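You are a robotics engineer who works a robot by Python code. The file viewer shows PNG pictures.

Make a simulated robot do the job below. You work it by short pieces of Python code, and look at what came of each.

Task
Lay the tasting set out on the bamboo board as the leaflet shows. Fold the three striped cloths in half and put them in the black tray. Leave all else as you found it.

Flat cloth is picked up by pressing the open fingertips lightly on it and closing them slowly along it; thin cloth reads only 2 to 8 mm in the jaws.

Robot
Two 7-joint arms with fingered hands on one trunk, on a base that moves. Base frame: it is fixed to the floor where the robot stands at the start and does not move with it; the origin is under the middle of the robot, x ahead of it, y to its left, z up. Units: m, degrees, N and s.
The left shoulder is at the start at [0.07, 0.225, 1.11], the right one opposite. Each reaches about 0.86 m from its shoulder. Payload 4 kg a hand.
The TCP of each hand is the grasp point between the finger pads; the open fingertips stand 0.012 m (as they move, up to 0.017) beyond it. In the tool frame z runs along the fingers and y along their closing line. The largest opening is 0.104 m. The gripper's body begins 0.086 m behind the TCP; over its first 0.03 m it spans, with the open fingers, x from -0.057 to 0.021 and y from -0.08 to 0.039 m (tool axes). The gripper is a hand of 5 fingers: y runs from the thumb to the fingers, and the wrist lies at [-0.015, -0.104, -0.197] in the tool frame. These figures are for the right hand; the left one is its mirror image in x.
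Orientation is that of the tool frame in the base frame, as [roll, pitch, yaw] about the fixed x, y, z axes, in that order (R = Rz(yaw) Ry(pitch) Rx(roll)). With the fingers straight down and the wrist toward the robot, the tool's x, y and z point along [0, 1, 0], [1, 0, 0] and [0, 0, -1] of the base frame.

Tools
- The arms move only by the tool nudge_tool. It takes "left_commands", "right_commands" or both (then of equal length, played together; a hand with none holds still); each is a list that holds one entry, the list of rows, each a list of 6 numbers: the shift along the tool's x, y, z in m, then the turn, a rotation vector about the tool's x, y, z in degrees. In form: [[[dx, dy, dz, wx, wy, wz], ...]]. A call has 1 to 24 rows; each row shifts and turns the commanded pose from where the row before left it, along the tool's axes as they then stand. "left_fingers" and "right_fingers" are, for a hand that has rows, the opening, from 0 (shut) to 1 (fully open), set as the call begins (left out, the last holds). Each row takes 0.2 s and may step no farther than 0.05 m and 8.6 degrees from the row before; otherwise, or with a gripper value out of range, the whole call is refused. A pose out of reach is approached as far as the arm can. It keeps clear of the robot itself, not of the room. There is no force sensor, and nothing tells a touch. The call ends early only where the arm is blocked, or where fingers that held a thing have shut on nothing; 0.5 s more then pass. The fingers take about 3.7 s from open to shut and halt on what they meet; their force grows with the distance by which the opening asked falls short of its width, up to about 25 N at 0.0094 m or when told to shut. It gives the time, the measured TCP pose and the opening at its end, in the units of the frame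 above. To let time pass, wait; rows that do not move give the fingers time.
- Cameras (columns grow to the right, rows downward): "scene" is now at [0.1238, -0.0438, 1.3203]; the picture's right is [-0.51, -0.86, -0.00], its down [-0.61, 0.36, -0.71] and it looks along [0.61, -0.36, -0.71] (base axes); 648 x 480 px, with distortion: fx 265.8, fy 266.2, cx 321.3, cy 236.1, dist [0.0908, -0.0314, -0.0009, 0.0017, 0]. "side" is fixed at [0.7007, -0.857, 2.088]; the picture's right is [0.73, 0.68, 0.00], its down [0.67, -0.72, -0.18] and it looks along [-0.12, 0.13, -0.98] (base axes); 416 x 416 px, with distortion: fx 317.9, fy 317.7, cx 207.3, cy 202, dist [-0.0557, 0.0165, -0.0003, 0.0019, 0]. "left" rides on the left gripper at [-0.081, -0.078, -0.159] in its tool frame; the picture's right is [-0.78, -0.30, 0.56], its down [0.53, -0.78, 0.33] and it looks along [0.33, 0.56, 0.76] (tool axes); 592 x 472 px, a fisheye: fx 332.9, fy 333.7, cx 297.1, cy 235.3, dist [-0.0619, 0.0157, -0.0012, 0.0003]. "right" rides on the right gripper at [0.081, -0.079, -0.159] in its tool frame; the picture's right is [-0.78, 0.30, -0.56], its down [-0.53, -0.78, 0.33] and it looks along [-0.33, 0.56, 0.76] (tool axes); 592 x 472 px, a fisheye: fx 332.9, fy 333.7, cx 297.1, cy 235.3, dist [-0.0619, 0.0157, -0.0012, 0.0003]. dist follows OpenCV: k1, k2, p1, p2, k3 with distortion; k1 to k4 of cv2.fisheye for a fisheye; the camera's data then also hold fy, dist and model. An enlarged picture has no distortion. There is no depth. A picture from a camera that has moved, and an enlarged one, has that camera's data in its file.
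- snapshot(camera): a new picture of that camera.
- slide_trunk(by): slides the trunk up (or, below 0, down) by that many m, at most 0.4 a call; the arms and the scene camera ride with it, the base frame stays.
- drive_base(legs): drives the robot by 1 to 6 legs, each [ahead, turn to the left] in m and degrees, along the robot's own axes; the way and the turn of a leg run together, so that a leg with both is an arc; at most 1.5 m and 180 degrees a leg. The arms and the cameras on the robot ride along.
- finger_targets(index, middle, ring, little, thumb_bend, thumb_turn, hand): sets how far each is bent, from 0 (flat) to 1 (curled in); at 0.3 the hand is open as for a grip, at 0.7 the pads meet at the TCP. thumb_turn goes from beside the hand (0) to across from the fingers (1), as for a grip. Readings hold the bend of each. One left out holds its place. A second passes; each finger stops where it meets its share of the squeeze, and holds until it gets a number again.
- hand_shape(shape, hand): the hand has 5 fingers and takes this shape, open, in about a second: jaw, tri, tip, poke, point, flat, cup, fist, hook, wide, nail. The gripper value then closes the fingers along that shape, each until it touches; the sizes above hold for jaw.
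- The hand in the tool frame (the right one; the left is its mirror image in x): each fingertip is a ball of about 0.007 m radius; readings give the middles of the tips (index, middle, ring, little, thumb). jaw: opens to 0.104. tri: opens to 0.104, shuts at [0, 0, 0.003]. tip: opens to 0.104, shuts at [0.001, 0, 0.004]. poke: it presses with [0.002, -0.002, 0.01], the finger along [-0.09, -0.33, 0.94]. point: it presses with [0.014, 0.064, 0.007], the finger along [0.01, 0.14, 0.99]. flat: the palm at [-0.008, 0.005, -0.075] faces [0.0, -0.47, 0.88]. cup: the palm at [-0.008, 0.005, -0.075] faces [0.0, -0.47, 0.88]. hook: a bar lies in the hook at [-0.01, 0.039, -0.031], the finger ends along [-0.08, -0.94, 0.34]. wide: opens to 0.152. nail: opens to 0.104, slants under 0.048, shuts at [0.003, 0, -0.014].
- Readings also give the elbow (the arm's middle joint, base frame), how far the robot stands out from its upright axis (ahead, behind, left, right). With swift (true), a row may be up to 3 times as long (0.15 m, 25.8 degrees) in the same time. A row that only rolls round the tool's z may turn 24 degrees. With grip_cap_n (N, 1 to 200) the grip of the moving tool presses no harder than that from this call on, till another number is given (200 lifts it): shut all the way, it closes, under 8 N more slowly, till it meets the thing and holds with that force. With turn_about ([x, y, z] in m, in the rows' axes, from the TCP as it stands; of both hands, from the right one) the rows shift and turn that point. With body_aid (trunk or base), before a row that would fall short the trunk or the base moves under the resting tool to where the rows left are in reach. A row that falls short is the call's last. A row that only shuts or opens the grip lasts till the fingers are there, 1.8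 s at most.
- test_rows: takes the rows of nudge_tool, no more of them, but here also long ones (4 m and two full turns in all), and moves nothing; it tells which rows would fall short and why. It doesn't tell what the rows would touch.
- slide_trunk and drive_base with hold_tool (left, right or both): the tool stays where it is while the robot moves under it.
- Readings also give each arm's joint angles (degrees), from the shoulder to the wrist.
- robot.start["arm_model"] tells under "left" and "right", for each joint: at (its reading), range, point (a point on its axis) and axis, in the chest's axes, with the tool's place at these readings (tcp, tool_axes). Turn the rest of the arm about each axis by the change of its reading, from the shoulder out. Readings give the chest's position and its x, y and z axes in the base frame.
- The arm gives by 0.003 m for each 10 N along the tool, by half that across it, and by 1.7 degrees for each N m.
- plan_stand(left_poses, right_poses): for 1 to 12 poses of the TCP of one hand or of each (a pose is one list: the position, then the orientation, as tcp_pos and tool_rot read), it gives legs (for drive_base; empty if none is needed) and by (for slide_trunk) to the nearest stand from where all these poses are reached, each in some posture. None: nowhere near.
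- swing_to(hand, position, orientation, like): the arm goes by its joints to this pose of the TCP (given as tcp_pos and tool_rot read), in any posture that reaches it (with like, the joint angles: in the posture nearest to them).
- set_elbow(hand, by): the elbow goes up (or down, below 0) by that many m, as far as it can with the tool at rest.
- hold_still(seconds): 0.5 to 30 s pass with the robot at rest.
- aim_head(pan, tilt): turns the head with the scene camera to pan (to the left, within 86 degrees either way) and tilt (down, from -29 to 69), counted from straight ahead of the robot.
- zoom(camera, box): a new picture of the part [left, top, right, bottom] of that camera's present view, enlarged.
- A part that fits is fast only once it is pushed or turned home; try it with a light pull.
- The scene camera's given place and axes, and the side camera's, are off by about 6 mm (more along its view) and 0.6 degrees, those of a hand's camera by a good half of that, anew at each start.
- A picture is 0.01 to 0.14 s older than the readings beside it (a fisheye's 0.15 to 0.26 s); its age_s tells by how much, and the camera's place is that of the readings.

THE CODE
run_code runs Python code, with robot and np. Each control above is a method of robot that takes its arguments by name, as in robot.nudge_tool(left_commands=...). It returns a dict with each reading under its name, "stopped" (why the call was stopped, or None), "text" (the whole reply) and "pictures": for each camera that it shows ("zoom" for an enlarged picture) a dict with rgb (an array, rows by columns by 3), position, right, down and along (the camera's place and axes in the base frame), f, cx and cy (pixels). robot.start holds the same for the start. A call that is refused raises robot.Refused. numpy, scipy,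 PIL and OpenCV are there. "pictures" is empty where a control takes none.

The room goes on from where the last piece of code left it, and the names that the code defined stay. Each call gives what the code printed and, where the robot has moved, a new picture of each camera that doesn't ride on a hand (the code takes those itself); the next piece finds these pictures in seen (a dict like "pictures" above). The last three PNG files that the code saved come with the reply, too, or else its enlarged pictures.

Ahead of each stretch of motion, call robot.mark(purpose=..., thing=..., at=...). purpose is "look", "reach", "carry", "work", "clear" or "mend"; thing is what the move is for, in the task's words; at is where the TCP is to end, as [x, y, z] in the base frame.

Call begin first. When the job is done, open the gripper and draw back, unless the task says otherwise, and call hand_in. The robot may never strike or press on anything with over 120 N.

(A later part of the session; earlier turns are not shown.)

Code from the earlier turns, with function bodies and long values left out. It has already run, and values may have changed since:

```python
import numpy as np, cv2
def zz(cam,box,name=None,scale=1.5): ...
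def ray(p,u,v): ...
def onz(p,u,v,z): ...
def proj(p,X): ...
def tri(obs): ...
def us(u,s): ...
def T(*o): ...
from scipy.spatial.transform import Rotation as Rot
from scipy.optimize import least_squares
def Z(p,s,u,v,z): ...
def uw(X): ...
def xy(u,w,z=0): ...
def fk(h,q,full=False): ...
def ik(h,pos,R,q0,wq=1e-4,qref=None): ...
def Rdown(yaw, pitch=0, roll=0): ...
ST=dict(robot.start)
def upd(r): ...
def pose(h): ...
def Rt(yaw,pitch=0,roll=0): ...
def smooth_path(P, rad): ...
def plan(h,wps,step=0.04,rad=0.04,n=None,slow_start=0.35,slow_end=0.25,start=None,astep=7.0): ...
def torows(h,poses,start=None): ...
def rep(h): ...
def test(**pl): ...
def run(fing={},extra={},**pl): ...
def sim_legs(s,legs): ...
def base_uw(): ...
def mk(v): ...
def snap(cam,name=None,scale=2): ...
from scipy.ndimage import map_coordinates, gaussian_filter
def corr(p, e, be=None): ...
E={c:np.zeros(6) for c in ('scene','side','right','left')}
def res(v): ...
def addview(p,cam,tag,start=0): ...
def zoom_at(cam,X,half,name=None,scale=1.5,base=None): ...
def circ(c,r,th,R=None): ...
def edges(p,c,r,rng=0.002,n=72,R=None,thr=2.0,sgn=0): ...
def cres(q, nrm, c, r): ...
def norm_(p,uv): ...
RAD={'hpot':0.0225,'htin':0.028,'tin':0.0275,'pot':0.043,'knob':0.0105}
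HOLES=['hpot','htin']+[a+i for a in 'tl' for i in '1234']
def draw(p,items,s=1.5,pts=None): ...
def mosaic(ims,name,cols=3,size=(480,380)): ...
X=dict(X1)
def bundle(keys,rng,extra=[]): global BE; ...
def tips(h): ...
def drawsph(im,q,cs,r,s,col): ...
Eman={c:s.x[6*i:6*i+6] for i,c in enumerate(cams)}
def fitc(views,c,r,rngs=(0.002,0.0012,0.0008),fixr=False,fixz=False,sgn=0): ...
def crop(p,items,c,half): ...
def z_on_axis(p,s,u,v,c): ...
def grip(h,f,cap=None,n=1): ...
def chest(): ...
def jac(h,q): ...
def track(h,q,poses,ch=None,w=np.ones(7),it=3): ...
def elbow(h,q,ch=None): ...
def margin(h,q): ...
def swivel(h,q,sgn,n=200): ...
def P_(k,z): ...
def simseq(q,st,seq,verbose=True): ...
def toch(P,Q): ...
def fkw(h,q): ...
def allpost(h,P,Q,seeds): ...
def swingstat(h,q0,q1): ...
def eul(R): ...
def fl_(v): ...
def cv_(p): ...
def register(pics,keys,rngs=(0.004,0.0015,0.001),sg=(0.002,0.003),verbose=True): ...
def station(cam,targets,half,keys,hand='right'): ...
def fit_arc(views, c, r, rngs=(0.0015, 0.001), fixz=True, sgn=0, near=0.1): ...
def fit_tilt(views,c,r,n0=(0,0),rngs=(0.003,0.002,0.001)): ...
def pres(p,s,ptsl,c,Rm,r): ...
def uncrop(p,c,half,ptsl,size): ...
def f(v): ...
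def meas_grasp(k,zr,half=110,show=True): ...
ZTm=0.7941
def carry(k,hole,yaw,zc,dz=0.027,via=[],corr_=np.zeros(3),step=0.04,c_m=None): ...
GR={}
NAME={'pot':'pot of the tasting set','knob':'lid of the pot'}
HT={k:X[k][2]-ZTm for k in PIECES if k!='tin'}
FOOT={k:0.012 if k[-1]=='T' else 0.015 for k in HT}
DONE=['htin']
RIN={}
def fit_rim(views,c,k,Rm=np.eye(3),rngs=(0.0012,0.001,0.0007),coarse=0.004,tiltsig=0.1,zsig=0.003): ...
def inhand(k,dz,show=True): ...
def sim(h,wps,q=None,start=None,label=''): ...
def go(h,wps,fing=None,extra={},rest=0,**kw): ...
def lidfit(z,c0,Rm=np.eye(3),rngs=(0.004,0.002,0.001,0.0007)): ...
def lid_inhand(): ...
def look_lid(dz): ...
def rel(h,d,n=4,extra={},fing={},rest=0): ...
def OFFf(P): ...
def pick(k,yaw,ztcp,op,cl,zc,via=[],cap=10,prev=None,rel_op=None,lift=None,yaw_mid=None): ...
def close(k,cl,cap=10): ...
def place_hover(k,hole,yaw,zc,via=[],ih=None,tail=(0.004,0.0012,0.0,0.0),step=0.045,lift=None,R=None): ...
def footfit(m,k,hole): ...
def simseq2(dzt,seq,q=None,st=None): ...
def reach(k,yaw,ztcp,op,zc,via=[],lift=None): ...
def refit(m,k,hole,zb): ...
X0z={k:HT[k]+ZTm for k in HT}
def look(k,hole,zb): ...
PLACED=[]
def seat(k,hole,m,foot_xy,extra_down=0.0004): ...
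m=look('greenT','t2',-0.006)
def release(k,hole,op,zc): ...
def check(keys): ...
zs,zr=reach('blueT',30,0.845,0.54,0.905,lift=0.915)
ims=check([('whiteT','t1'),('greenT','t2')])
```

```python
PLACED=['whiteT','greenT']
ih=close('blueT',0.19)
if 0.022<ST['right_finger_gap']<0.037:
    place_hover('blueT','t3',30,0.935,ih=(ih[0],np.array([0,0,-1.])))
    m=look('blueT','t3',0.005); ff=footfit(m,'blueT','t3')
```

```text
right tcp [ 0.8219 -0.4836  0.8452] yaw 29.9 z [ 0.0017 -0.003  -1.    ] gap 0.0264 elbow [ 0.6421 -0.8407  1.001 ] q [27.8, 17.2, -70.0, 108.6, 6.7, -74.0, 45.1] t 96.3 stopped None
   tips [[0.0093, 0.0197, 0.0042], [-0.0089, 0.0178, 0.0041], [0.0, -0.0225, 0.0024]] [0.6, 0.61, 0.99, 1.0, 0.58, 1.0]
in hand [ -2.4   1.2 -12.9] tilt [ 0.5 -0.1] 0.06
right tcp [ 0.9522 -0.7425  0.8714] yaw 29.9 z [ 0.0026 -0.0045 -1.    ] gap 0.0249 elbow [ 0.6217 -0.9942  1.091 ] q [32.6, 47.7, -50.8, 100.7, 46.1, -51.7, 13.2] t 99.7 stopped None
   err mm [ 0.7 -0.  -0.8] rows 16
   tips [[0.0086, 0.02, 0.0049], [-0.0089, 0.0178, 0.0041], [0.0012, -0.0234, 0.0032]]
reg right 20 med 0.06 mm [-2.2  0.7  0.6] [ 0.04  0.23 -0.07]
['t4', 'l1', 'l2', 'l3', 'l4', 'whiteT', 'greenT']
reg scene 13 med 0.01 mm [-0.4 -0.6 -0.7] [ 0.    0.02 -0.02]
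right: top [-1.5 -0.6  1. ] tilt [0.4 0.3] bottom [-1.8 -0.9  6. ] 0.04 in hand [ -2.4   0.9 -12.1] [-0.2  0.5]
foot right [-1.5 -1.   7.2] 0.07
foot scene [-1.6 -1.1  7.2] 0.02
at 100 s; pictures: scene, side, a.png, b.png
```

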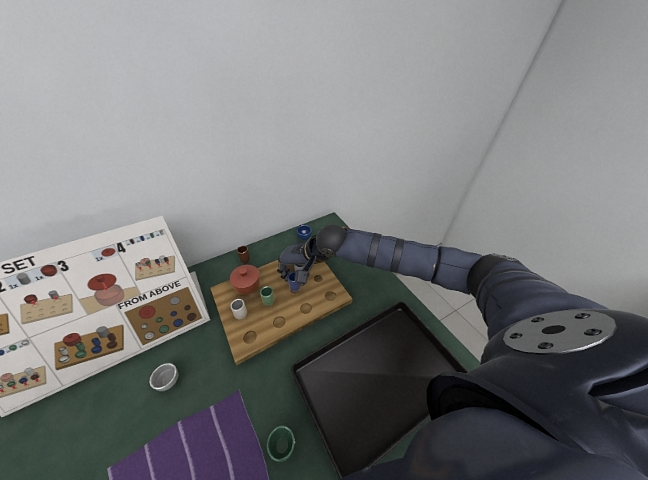

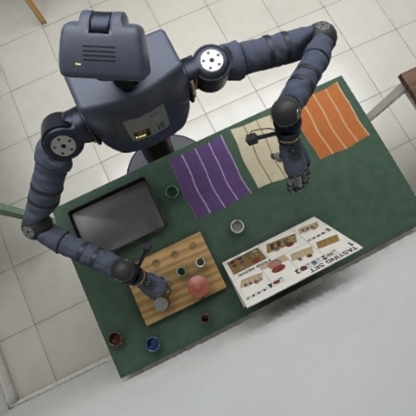

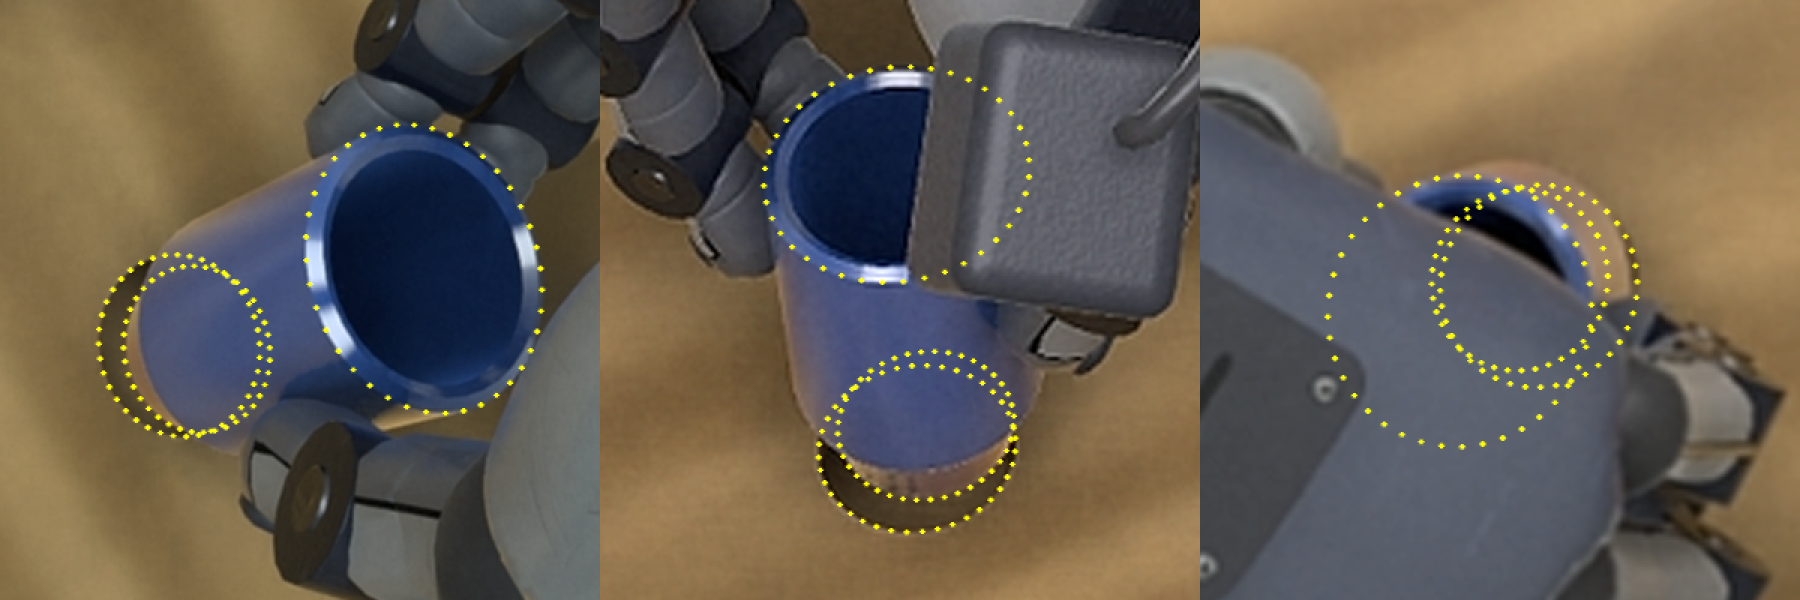

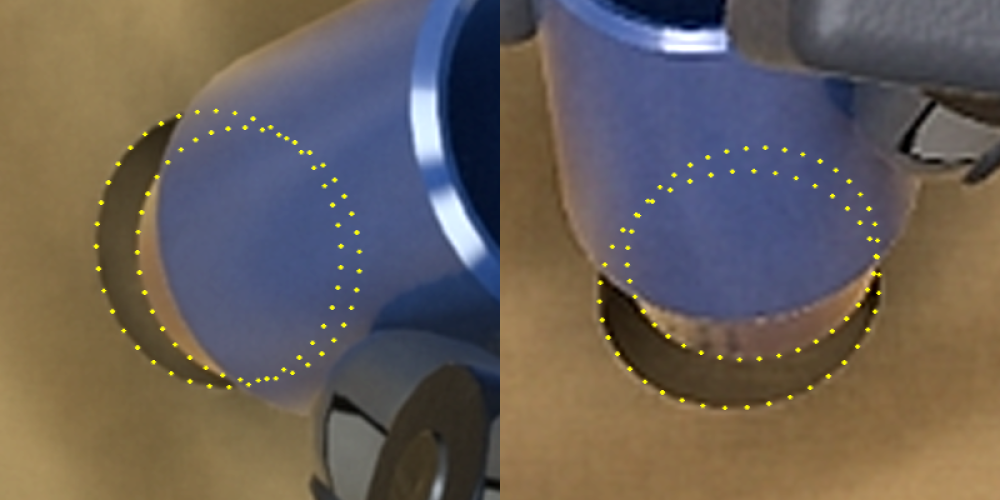

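```python
seat('blueT','t3',m,X['t3']+xy(-0.0016,-0.0010))
m=look('blueT','t3',-0.006)
if m['cb'][2]-X['t3'][2]<-0.004:
    release('blueT','t3',0.50,0.93)
    zs,zr=reach('brownT',0,0.845,0.54,0.93,lift=0.93)
    mosaic([crop(zs,[(X['brownT'],RAD['brownT'])],X['brownT']-[0,0,.02],0.06),zr['rgb']],'b.png',2,(500,500))
```

```text
shift [1.6 1.  0. ] down -11.4 turn 0.0
right tcp [ 0.9531 -0.7417  0.8603] yaw 29.9 z [-0.0048  0.0013 -1.    ] gap 0.0249 elbow [ 0.6225 -0.9907  1.087 ] q [32.2, 46.8, -51.2, 98.8, 46.3, -50.5, 12.3] t 101.0 stopped None
   err mm [-0.6 -0.2  0.3] rows 6
reg right 16 med 0.07 mm [-1.9  0.7  0.8] [ 0.05  0.32 -0.09]
['t4', 'l1', 'l2', 'l3', 'whiteT', 'greenT']
reg scene 13 med 0.01 mm [-0.2 -0.7 -0.6] [-0.01  0.   -0.01]
right: top [-0.1  0.   1.2] tilt [0.7 0.1] bottom [-0.8 -0.1 -4.8] 0.04 in hand [ -2.2   0.8 -12.4] [-0.   0.5]
right tcp [ 0.9532 -0.7417  0.8601] yaw 29.9 z [-0.0048  0.0013 -1.    ] gap 0.0522 elbow [ 0.6225 -0.9907  1.087 ] q [32.2, 46.8, -51.2, 98.8, 46.2, -50.5, 12.3] t 102.7 stopped None
   tips [[0.0089, 0.0343, 0.0039], [-0.0091, 0.0336, 0.0036], [0.0002, -0.0336, 0.0032]] [0.49, 0.5, 0.96, 0.96, 0.5, 1.0]
right tcp [ 1.1494 -0.6589  0.8456] yaw 0.2 z [ 0.0035  0.0018 -1.    ] gap 0.0552 elbow [ 0.7603 -0.7889  1.0979] q [54.1, 7.4, -50.9, 41.7, 24.0, -49.2, 32.4] t 105.6 stopped None
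   err mm [-0.2  0.1  0.6] rows 12
at 106 s; pictures: scene, side, a.png, b.png
```

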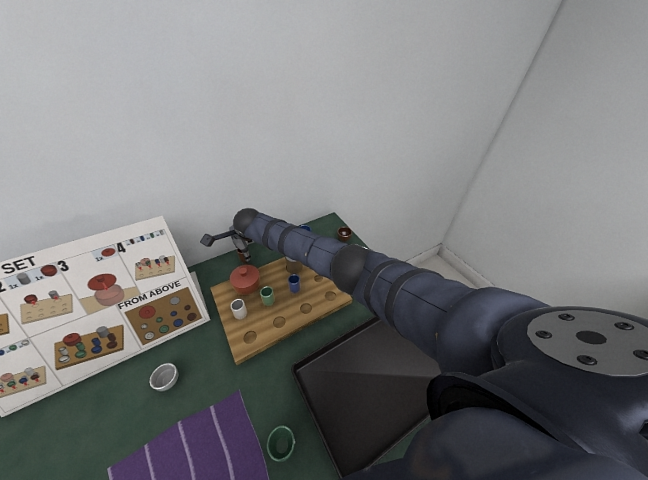

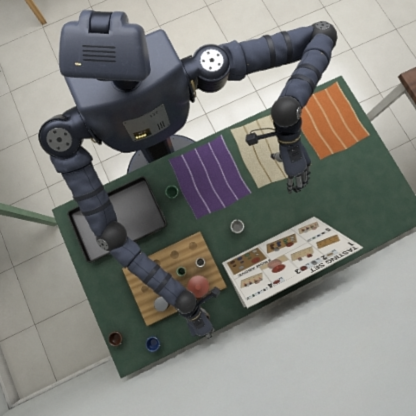

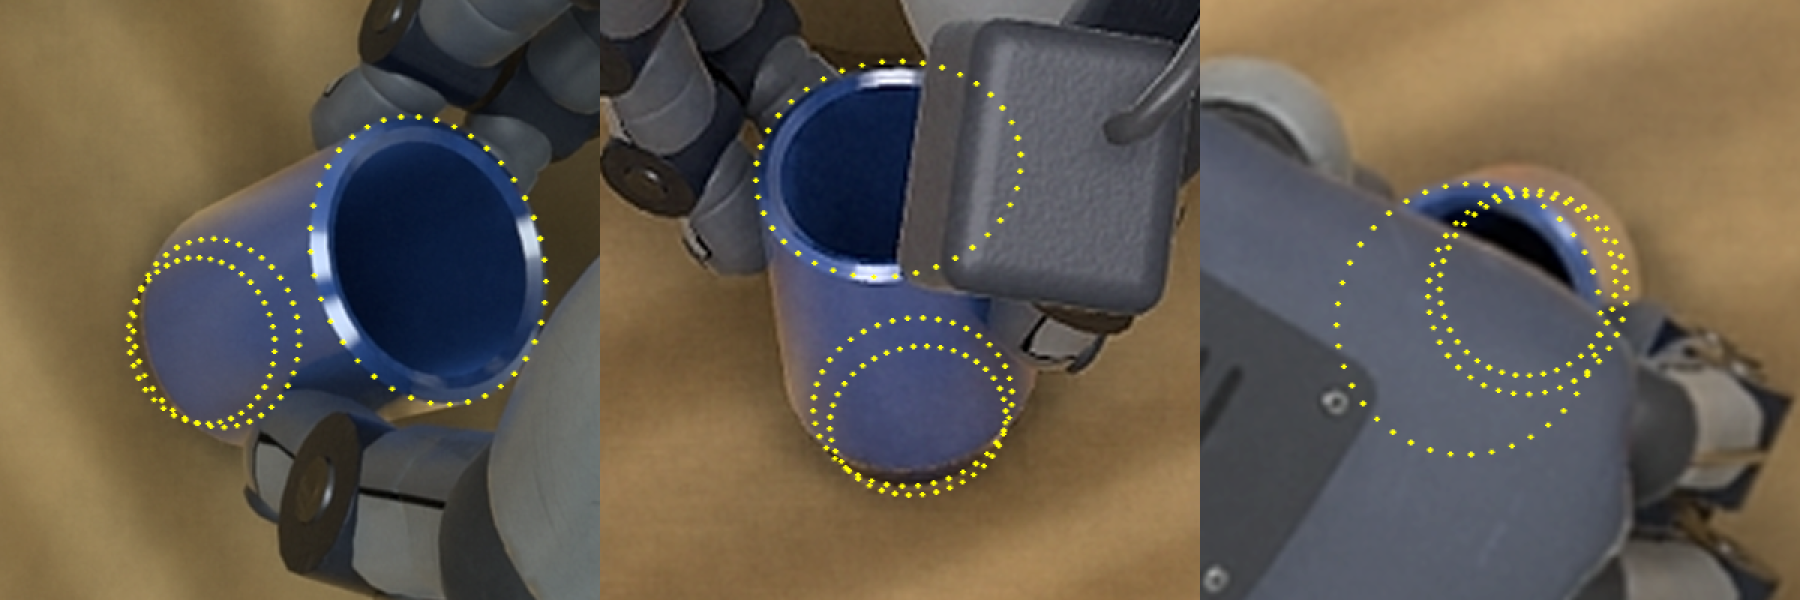

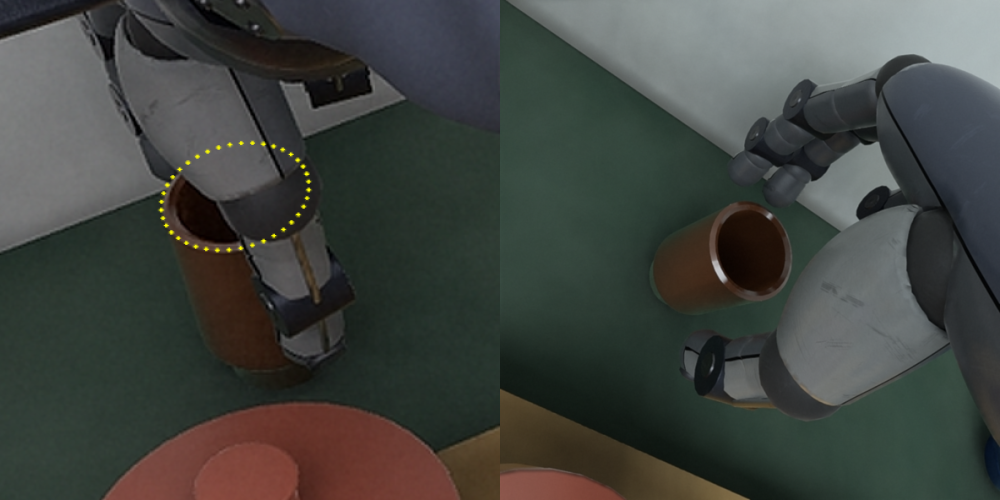

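```python
ih=close('brownT',0.19)
if 0.022<ST['right_finger_gap']<0.037:
    place_hover('brownT','t4',-10,0.945,ih=(ih[0],np.array([0,0,-1.])))
    PLACED=['whiteT','greenT']
    m=look('brownT','t4',0.005); ff=footfit(m,'brownT','t4')
```

```text
right tcp [ 1.1492 -0.6587  0.8455] yaw 0.2 z [ 0.0035  0.0018 -1.    ] gap 0.0264 elbow [ 0.7603 -0.7889  1.0979] q [54.0, 7.4, -50.9, 41.8, 24.0, -49.2, 32.5] t 107.1 stopped None
   tips [[0.0096, 0.0197, 0.0042], [-0.0072, 0.0178, 0.0025], [-0.0006, -0.0233, 0.0027]] [0.6, 0.62, 0.99, 1.0, 0.58, 1.0]
in hand [ -0.8   1.2 -11.3] tilt [2.  0.7] 0.07
right tcp [ 0.9512 -0.823   0.8727] yaw -10.2 z [-0.0041 -0.0028 -1.    ] gap 0.0246 elbow [ 0.5958 -1.002   1.084 ] q [25.5, 49.3, -43.8, 105.2, 22.7, -66.9, 55.3] t 110.5 stopped None
   err mm [-0.3  0.1  0.2] rows 16
   tips [[0.0088, 0.0192, 0.0043], [-0.0095, 0.0168, 0.0047], [-0.0006, -0.0233, 0.0027]]
reg right 5 med 0.05 mm [-1.7 -3.   2.5] [0.2  0.31 0.02]
['l3', 'l4', 'greenT']
reg scene 10 med 0.01 mm [ 0.2 -0.2 -0.9] [ 0.04 -0.02 -0.  ]
right: top [-0.6  0.7  1.8] tilt [ 1.4 -0.3] bottom [-2.   1.   6.8] 0.04 in hand [ -0.9   0.5 -11.1] [-0.3  1.2]
foot right [-1.5  0.7  8. ] 0.07
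foot scene [-2.   0.7  8. ] 0.01
at 111 s; pictures: scene, side, a.png, b.png
```

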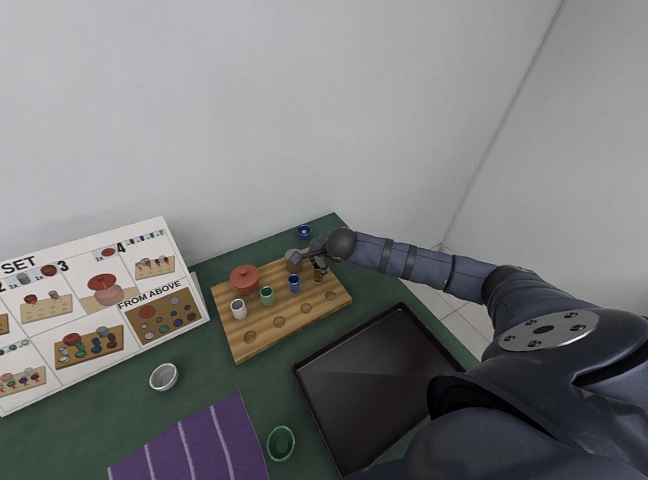

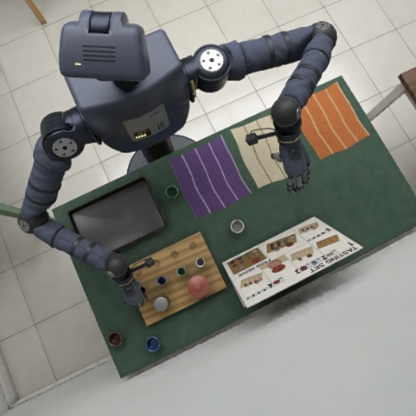

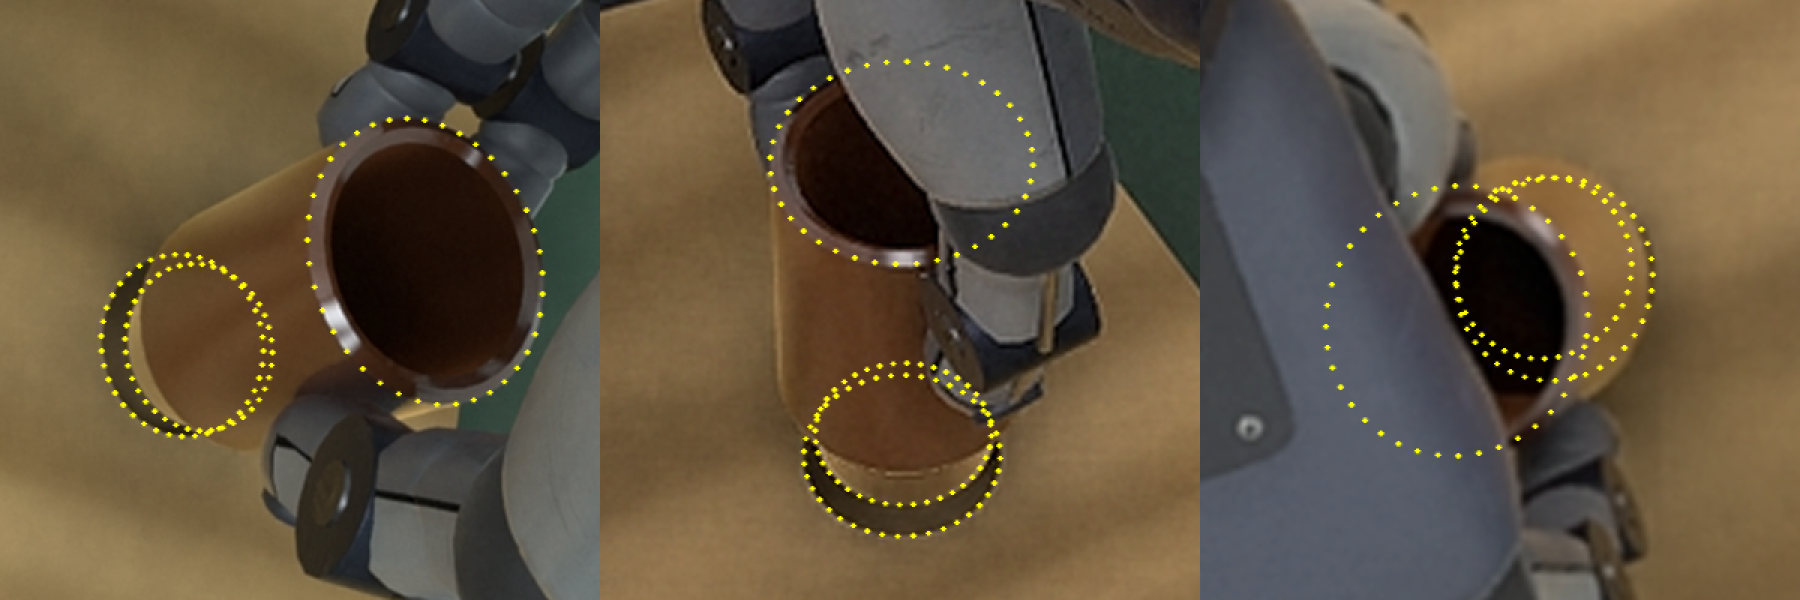

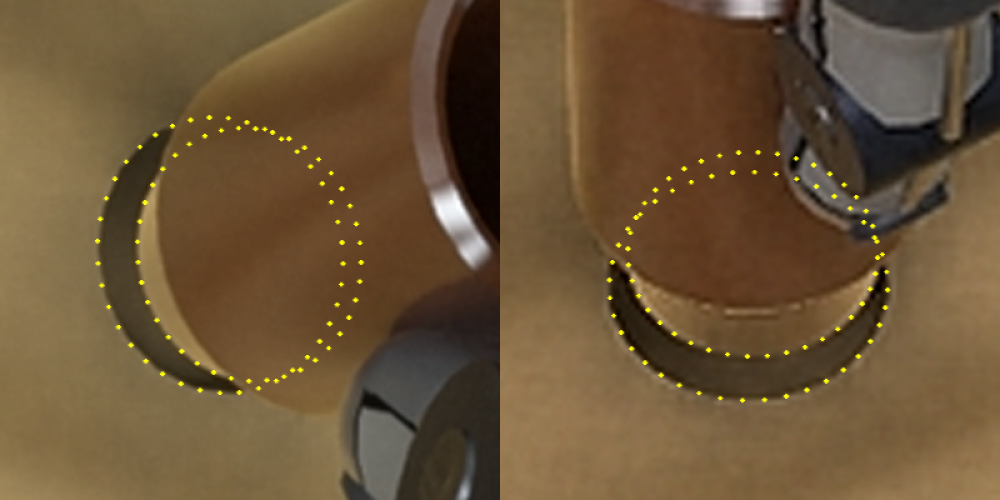

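```python
m['Rm']=np.eye(3)
seat('brownT','t4',m,X['t4']+xy(-0.0015,0.0006))
m=look('brownT','t4',-0.006)
if m['cb'][2]-X['t4'][2]<-0.0035:
    release('brownT','t4',0.50,0.91)
    zs,zr=reach('brownL',-25,0.8275,0.70,0.89,lift=0.915)
    ims=check([('blueT','t3'),('brownT','t4')])
    mosaic(ims+[zr['rgb']],'b.png',5,(380,380))
```

```text
shift [ 1.5 -0.6  0. ] down -12.2 turn 0.0
right tcp [ 0.953  -0.8236  0.8617] yaw -10.2 z [-0.0023 -0.0031 -1.    ] gap 0.0249 elbow [ 0.5944 -0.9983  1.08  ] q [25.0, 48.5, -44.1, 103.4, 21.7, -65.3, 55.3] t 112.0 stopped None
   err mm [0.3 0.  1.2] rows 6
reg right 5 med 0.05 mm [-1.9 -2.8  2.9] [0.23 0.33 0.06]
['l3', 'l4', 'greenT']
reg scene 10 med 0.00 mm [ 0.2 -0.1 -0.8] [ 0.05 -0.02  0.  ]
right: top [ 1.5 -0.   1.5] tilt [ 0.9 -0.4] bottom [ 0.5  0.4 -4.5] 0.04 in hand [ -0.9   0.5 -11.3] [-0.5  0.9]
right tcp [ 0.953  -0.8236  0.8608] yaw -10.1 z [-0.004  -0.0028 -1.    ] gap 0.0522 elbow [ 0.5944 -0.9983  1.079 ] q [24.9, 48.5, -44.2, 103.3, 21.7, -65.2, 55.3] t 113.7 stopped None
   tips [[0.0091, 0.0337, 0.0039], [-0.0084, 0.0329, 0.0039], [0.0003, -0.0336, 0.0029]] [0.49, 0.5, 0.96, 0.97, 0.5, 1.0]
right tcp [ 1.0699 -0.9996  0.8272] yaw -25.1 z [ 0.0015  0.0032 -1.    ] gap 0.0738 elbow [ 0.6647 -0.9638  1.092 ] q [40.1, 40.1, -39.8, 55.7, 32.0, -47.7, 37.2] t 116.1 stopped None
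   err mm [ 0.3  0.2 -0.3] rows 10
reg scene 10 med 0.00 mm [-0.1 -0.6 -0.5] [ 0.    0.   -0.02]
blueT rim off [-0.4 -0.1  0.1] tilt [ 0.1 -0.1] 0.12
brownT rim off [0.9 0.  0.1] tilt [-0.3  0.7] 0.14
at 116 s; pictures: scene, side, a.png, b.png
```

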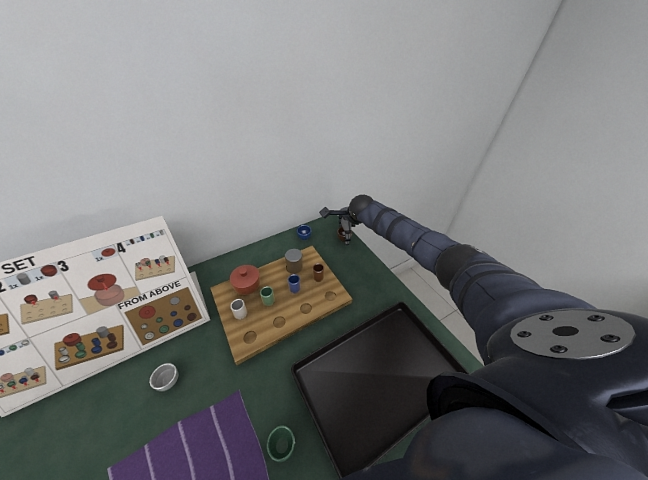

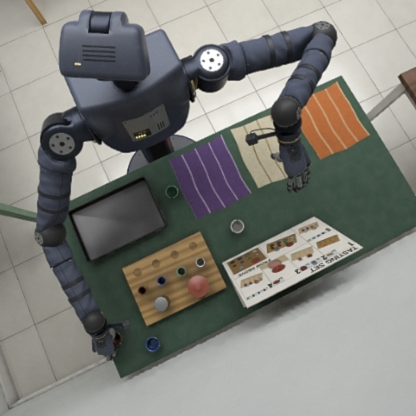

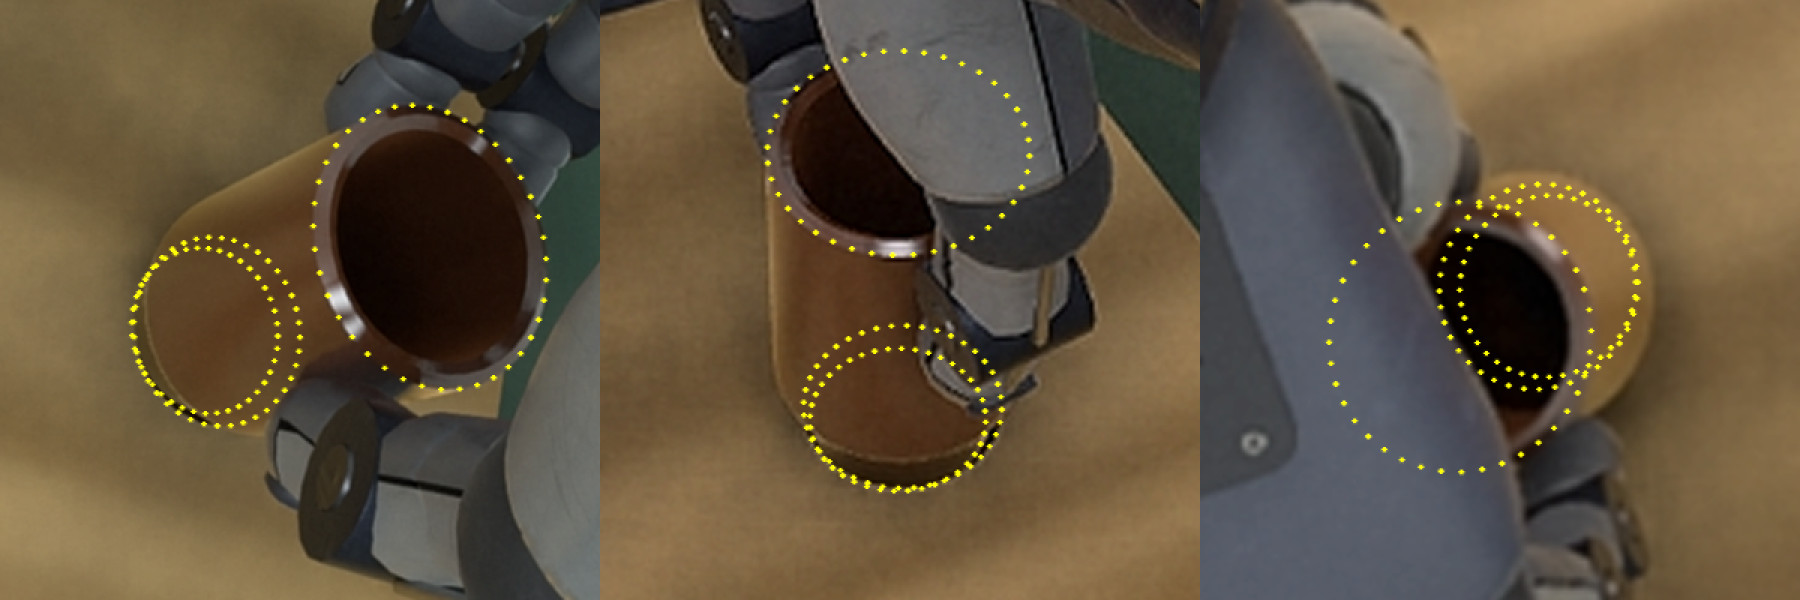

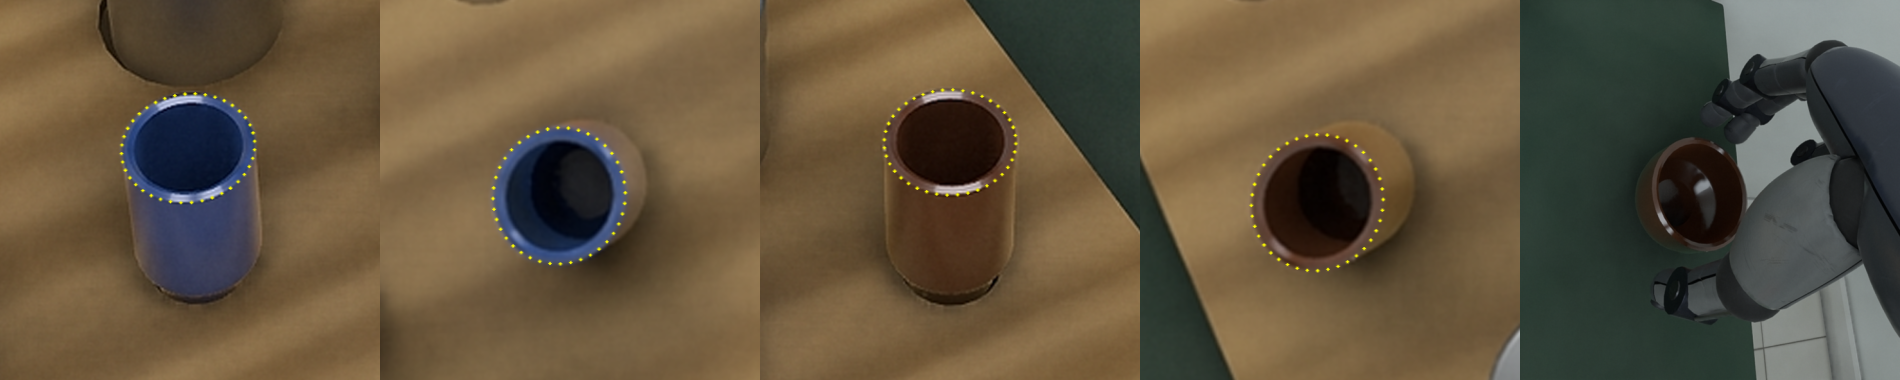

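```python
PLACED=['whiteT','greenT','blueT','brownT']
ih=close('brownL',0.31)
```

```text
right tcp [ 1.0698 -0.9997  0.8274] yaw -25.1 z [ 0.0031  0.0024 -1.    ] gap 0.0411 elbow [ 0.6647 -0.9638  1.092 ] q [40.1, 40.2, -39.8, 55.8, 31.9, -47.7, 37.3] t 117.6 stopped None
   tips [[0.0089, 0.0269, 0.0036], [-0.0075, 0.0258, 0.004], [-0.0002, -0.0303, 0.0033]] [0.54, 0.56, 0.98, 1.0, 0.54, 1.0]
in hand [-1.8  0.9 -7.4] tilt [-0.8 -0.1] 0.07
at 118 s; pictures: scene, side, b.png
```

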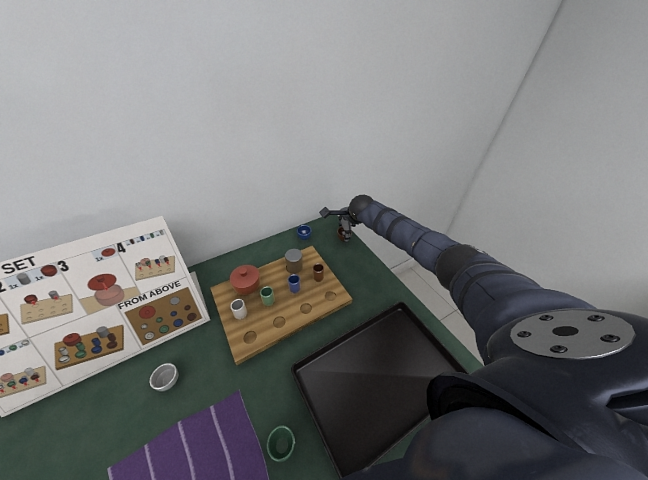

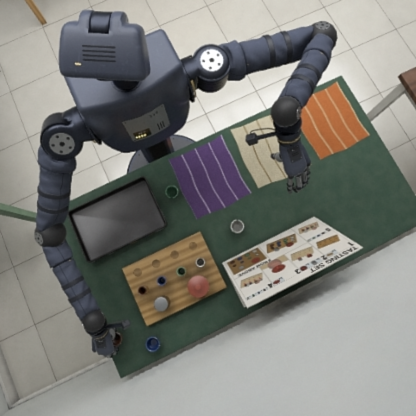

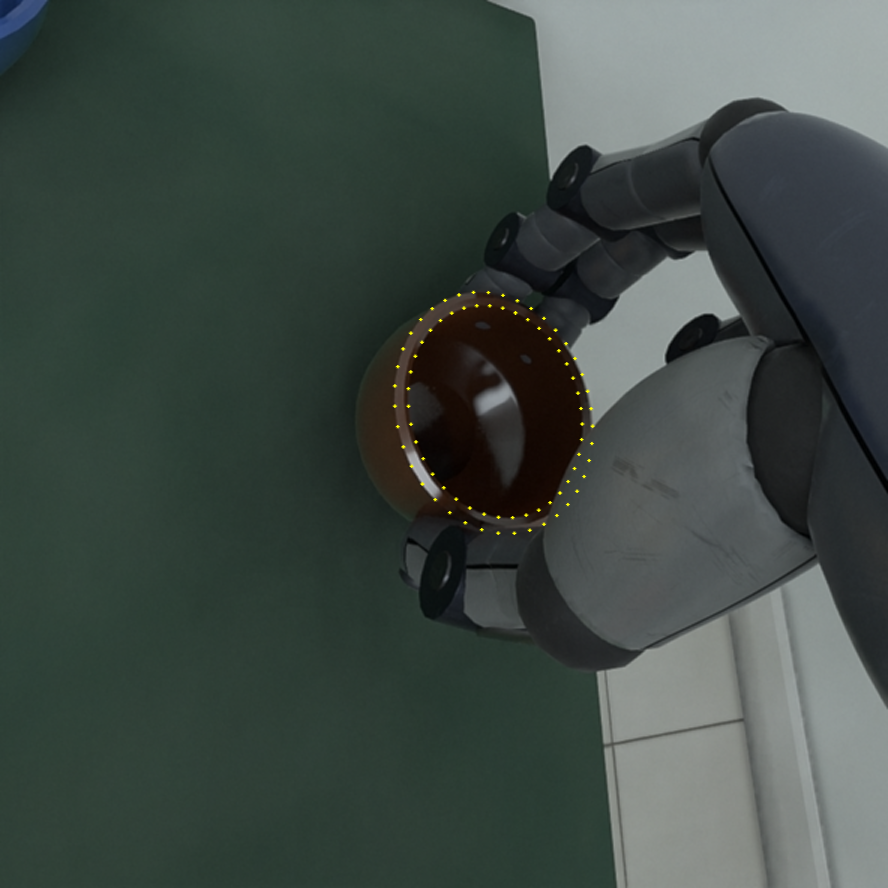

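```python
place_hover('brownL','l4',-42,0.915,ih=(ih[0],np.array([0,0,-1.])))
m=look('brownL','l4',0.005); ff=footfit(m,'brownL','l4')
```

```text
right tcp [ 0.8824 -0.8213  0.8541] yaw -42.1 z [-0.0003  0.0049 -1.    ] gap 0.0408 elbow [ 0.5743 -0.9824  1.053 ] q [18.0, 44.7, -44.7, 113.6, 7.1, -91.4, 88.3] t 120.8 stopped None
   err mm [-0.4 -0.1 -0.3] rows 15
   tips [[0.0089, 0.0269, 0.0036], [-0.0075, 0.0258, 0.004], [-0.0012, -0.0308, 0.0032]]
reg right 6 med 0.16 mm [-22.9  -4.6   1.1] [-0.02  6.12  0.61]
['l2', 'l3', 'blueT', 'brownT']
reg scene 9 med 0.01 mm [-0.1 -0.8 -0.6] [-0.01  0.01 -0.01]
right: top [-1.7  3.1  1.3] tilt [-1.1  3.9] bottom [-1.   0.5  6.4] 0.05 in hand [-2.  -0.1 -7. ] [ 2.4 -3.7]
foot right [-1.   2.5  7.6] 0.16
foot scene [-0.6 -0.1  7.6] 0.17
at 121 s; pictures: scene, side, a.png, b.png
```

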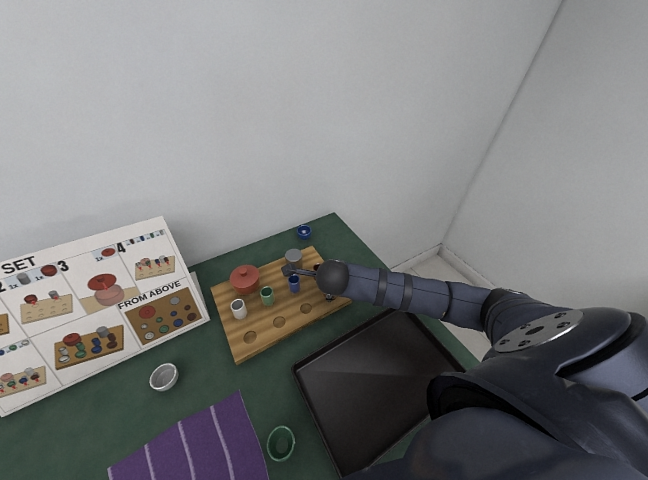

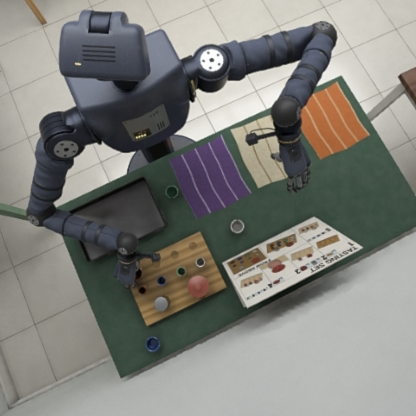

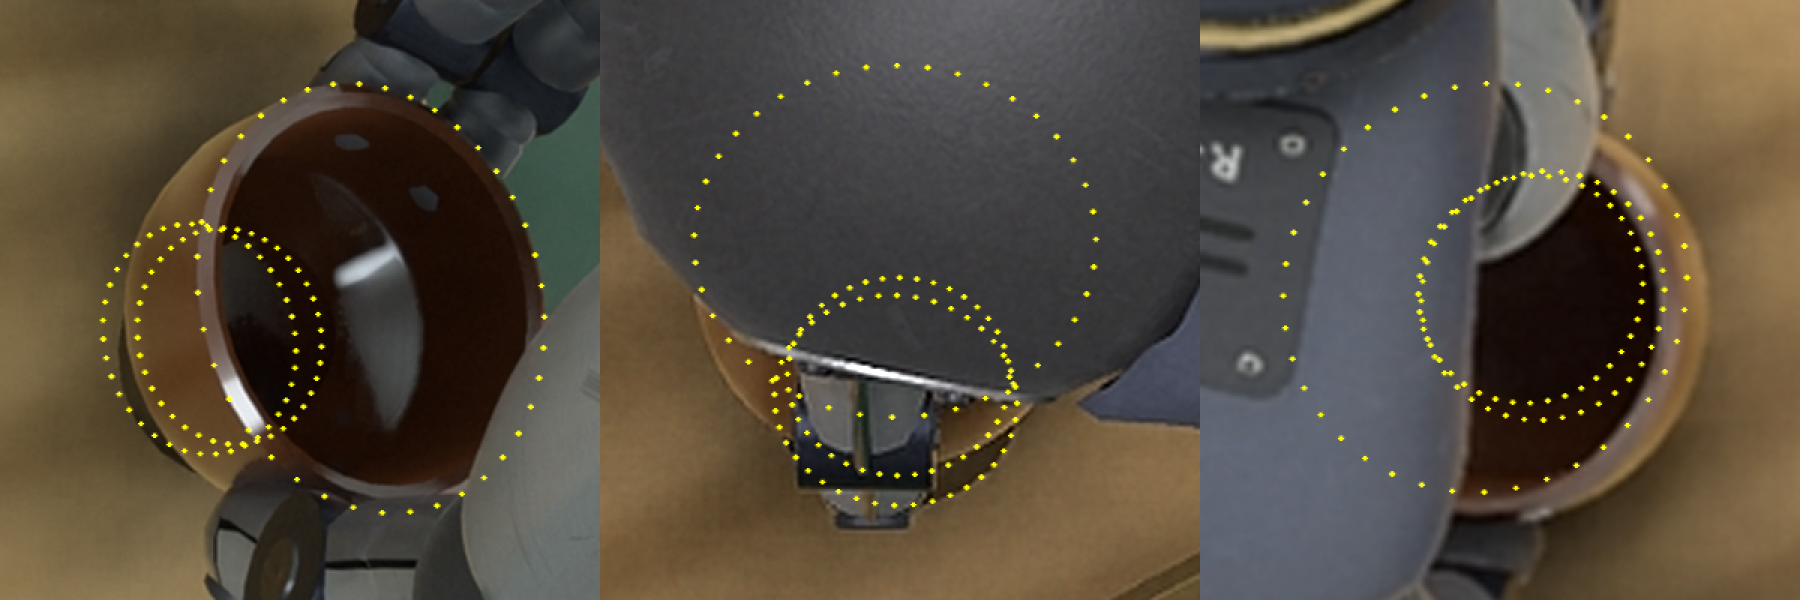

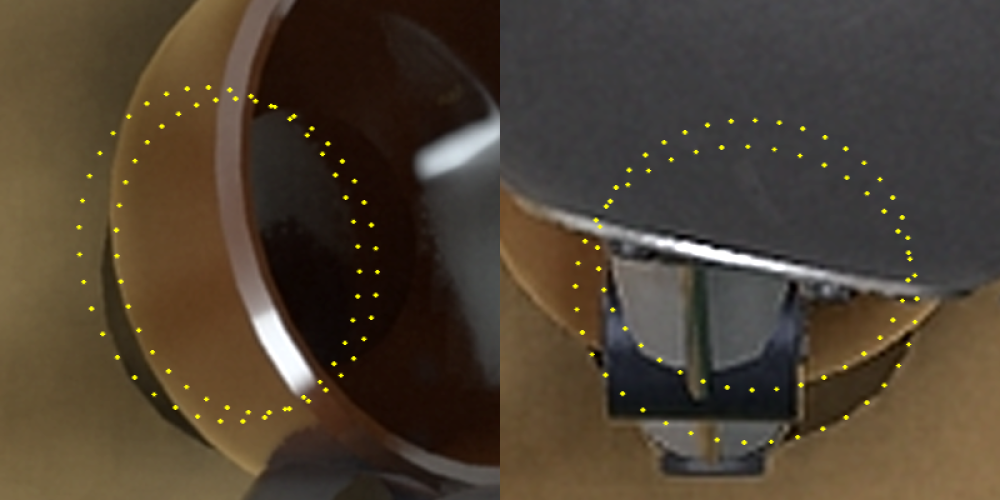

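```python
EB=E['right']+np.array([-0.002,-0.003,0.0022,0.001,0.0042,-0.0008])
def gmag(p):
    if '_gm' not in p:
        g=gaussian_filter(p['rgb'].astype(float),(1,1,0)); p['_gm']=gaussian_filter(np.minimum(np.sqrt((np.gradient(g,axis=0)**2+np.gradient(g,axis=1)**2).sum(2)),6),1.5)
    return p['_gm']
def register_r(pics,keys):
    th=np.linspace(0,2*np.pi,48,endpoint=False)
    P=np.concatenate([circ(X[k],r,th) for k in keys for r in ([RAD[k]] if k in HOLES else [RAD[k],RIN[k]])])
    q0=corr(pics[0],EB); M=np.array([q0['right'],q0['down'],q0['along']]); best=(-1,None)
    for dx in np.arange(-.008,.0081,.001):
        for dy in np.arange(-.008,.0081,.001):
            e=EB.copy(); e[:3]+=M@np.array([dx,dy,0]); sc=0
            for p in pics:
                q=corr(p,e); Pv=P[(P-q['position'])@q['along']>0.02]
                sc+=map_coordinates(gmag(p),proj(q,Pv)[:,::-1].T,order=1).sum()
            if sc>best[0]: best=(sc,e)
    e=best[1]
    for rng in (0.0015,0.001,0.0008):
        obs=[]
        for p in pics:
            p['e']=e; q=cv_(p)
            for k in keys:
                if (X[k]-q['position'])@q['along']<0.03: continue
                for r in ([RAD[k]] if k in HOLES else [RAD[k],RIN[k]]):
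                    ed=edges(p,X[k],r,rng,n=48,sgn=1 if k in HOLES else 0,thr=1.2)
                    if len(ed)>10: obs.append((k,r,norm_(p,ed)))
        def f(v):
            q=corr(pics[0],v); r_=np.concatenate([cres(q,nm,X[k],r)/0.0003 for k,r,nm in obs])
            return np.r_[np.sign(r_)*np.sqrt(np.log1p(r_**2))*0.5,(v-EB)[:3]/0.003,(v-EB)[3:]/0.003]
        s=least_squares(f,e,x_scale=0.001); e=s.x
    for p in pics: p['e']=e
    print('reg right',keys,len(obs),'med %.2f mm'%(np.median(abs(s.fun))*.6),(uw(M.T@(e-EB)[:3])*1000).round(1),np.degrees((e-EB)[3:]).round(2))
register_r(m['pr'],['l2','l3','blueT','brownT'])
m=refit(m,'brownL','l4',0.005)
mosaic([draw(p_,[(X[k],RAD[k]) for k in ['l2','l3','l4','blueT','brownT']],1) for p_ in m['pr']],'b.png',5,(380,380))
```

```text
reg right ['l2', 'l3', 'blueT', 'brownT'] 12 med 0.06 mm [ 4.9  0.1 -0.7] [ 0.    0.05 -0.05]
right: top [ 1.9  0.2 -0.5] tilt [-1.6 -1.4] bottom [2.9 1.2 4.5] 0.05 in hand [-2.  -0.1 -6.9] [-1.9 -0.4]
at 121 s; pictures: a.png, b.png
```

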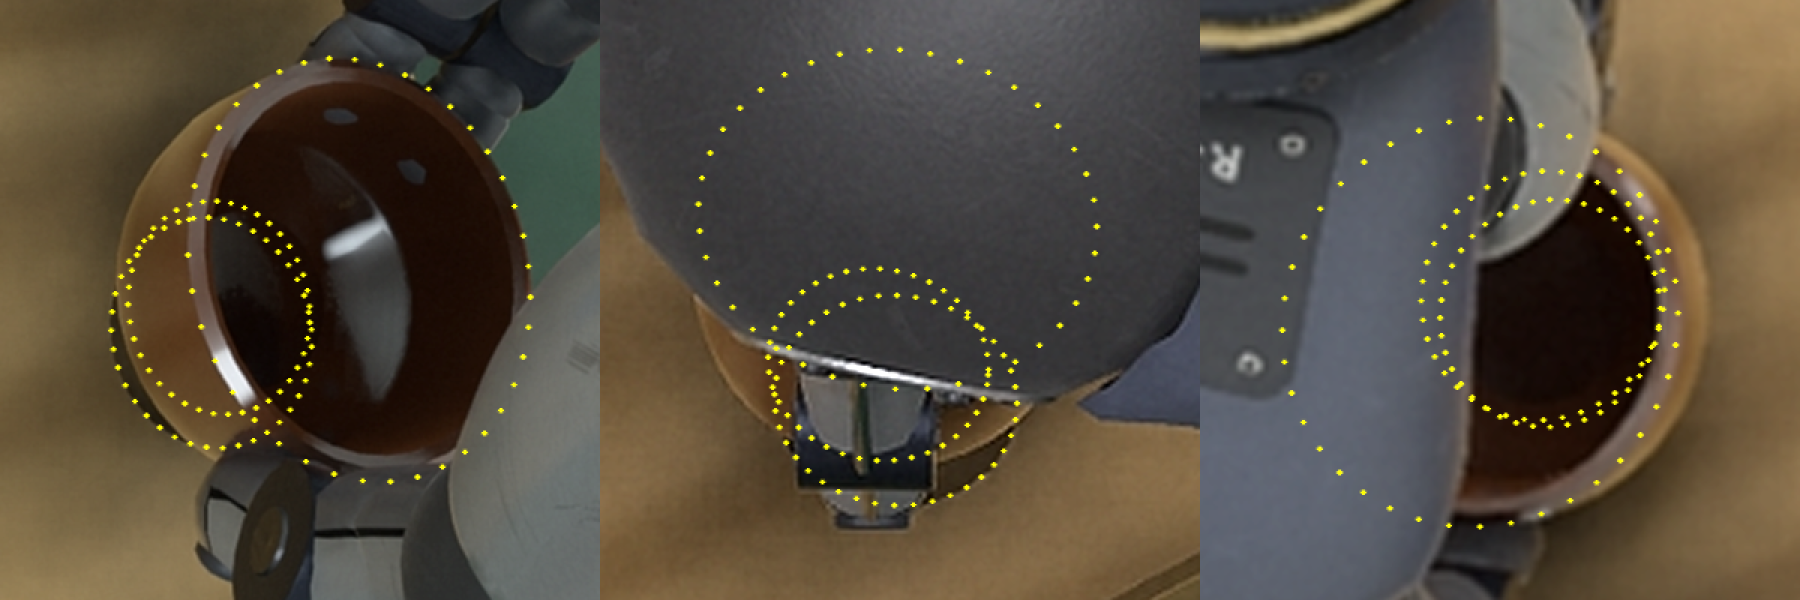

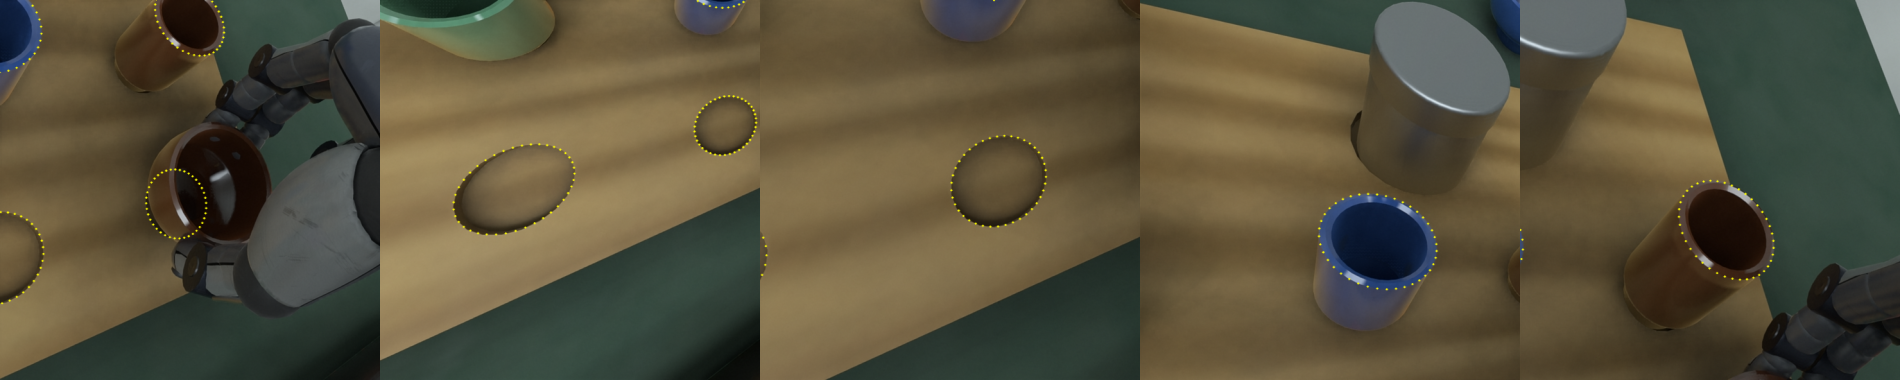

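```python
def look(k,hole,zb):
    H=HT[k]; free=[h for h in HOLES if h not in DONE and h!=hole]
    mid=np.r_[X[hole][:2],X[hole][2]+zb+H/2]
    b=snap('right'); q=corr(b,EB)
    vis=[h for h in free+PLACED+['tin','lid'] if (X[h]-q['position'])@q['along']>0.05 and (lambda a:30<a[0]<350 and 30<a[1]<440)(proj(q,X[h])[0])]
    pr=[zoom_at('right',mid,120,base=b)]+[zoom_at('right',X[h],90,base=b) for h in vis[:6]]
    register_r(pr,vis)
    ps=station('scene',[mid,X['t2'],X['l3']],54,free+PLACED); zc=zoom_at('side',mid,35)
    return refit(dict(pr=pr,ps=ps,zc=zc),k,hole,zb)
RIN['tin']=RAD['tin']; RIN['lid']=RAD['lid']
m['Rm']=np.eye(3); m['cb'][2]+=0.0005
seat('brownL','l4',m,X['l4']+xy(0.0025,0.0007))
m=look('brownL','l4',-0.006)
```

```text
shift [-2.5 -0.7  0. ] down -10.4 turn 0.0
right tcp [ 0.8795 -0.8212  0.8441] yaw -42.0 z [-0.0003  0.0049 -1.    ] gap 0.0411 elbow [ 0.5728 -0.9841  1.0531] q [17.9, 45.0, -46.1, 112.9, 6.6, -90.2, 89.6] t 122.2 stopped None
   err mm [-0.3  0.8  0.4] rows 6
reg right ['l3', 'blueT', 'brownT', 'tin'] 18 med 0.06 mm [ 5.1 -0.  -1.1] [-0.14 -0.   -0.08]
reg scene 17 med 0.10 mm [-0.2  1.1 -1.1] [ 0.13  0.01 -0.  ]
right: top [-0.9  0.7  0.2] tilt [-1.  -0.8] bottom [-0.3  1.1 -5.8] 0.03 in hand [-1.7 -0.1 -7.1] [-1.  -0.4]
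at 122 s; pictures: scene, side, a.png
```

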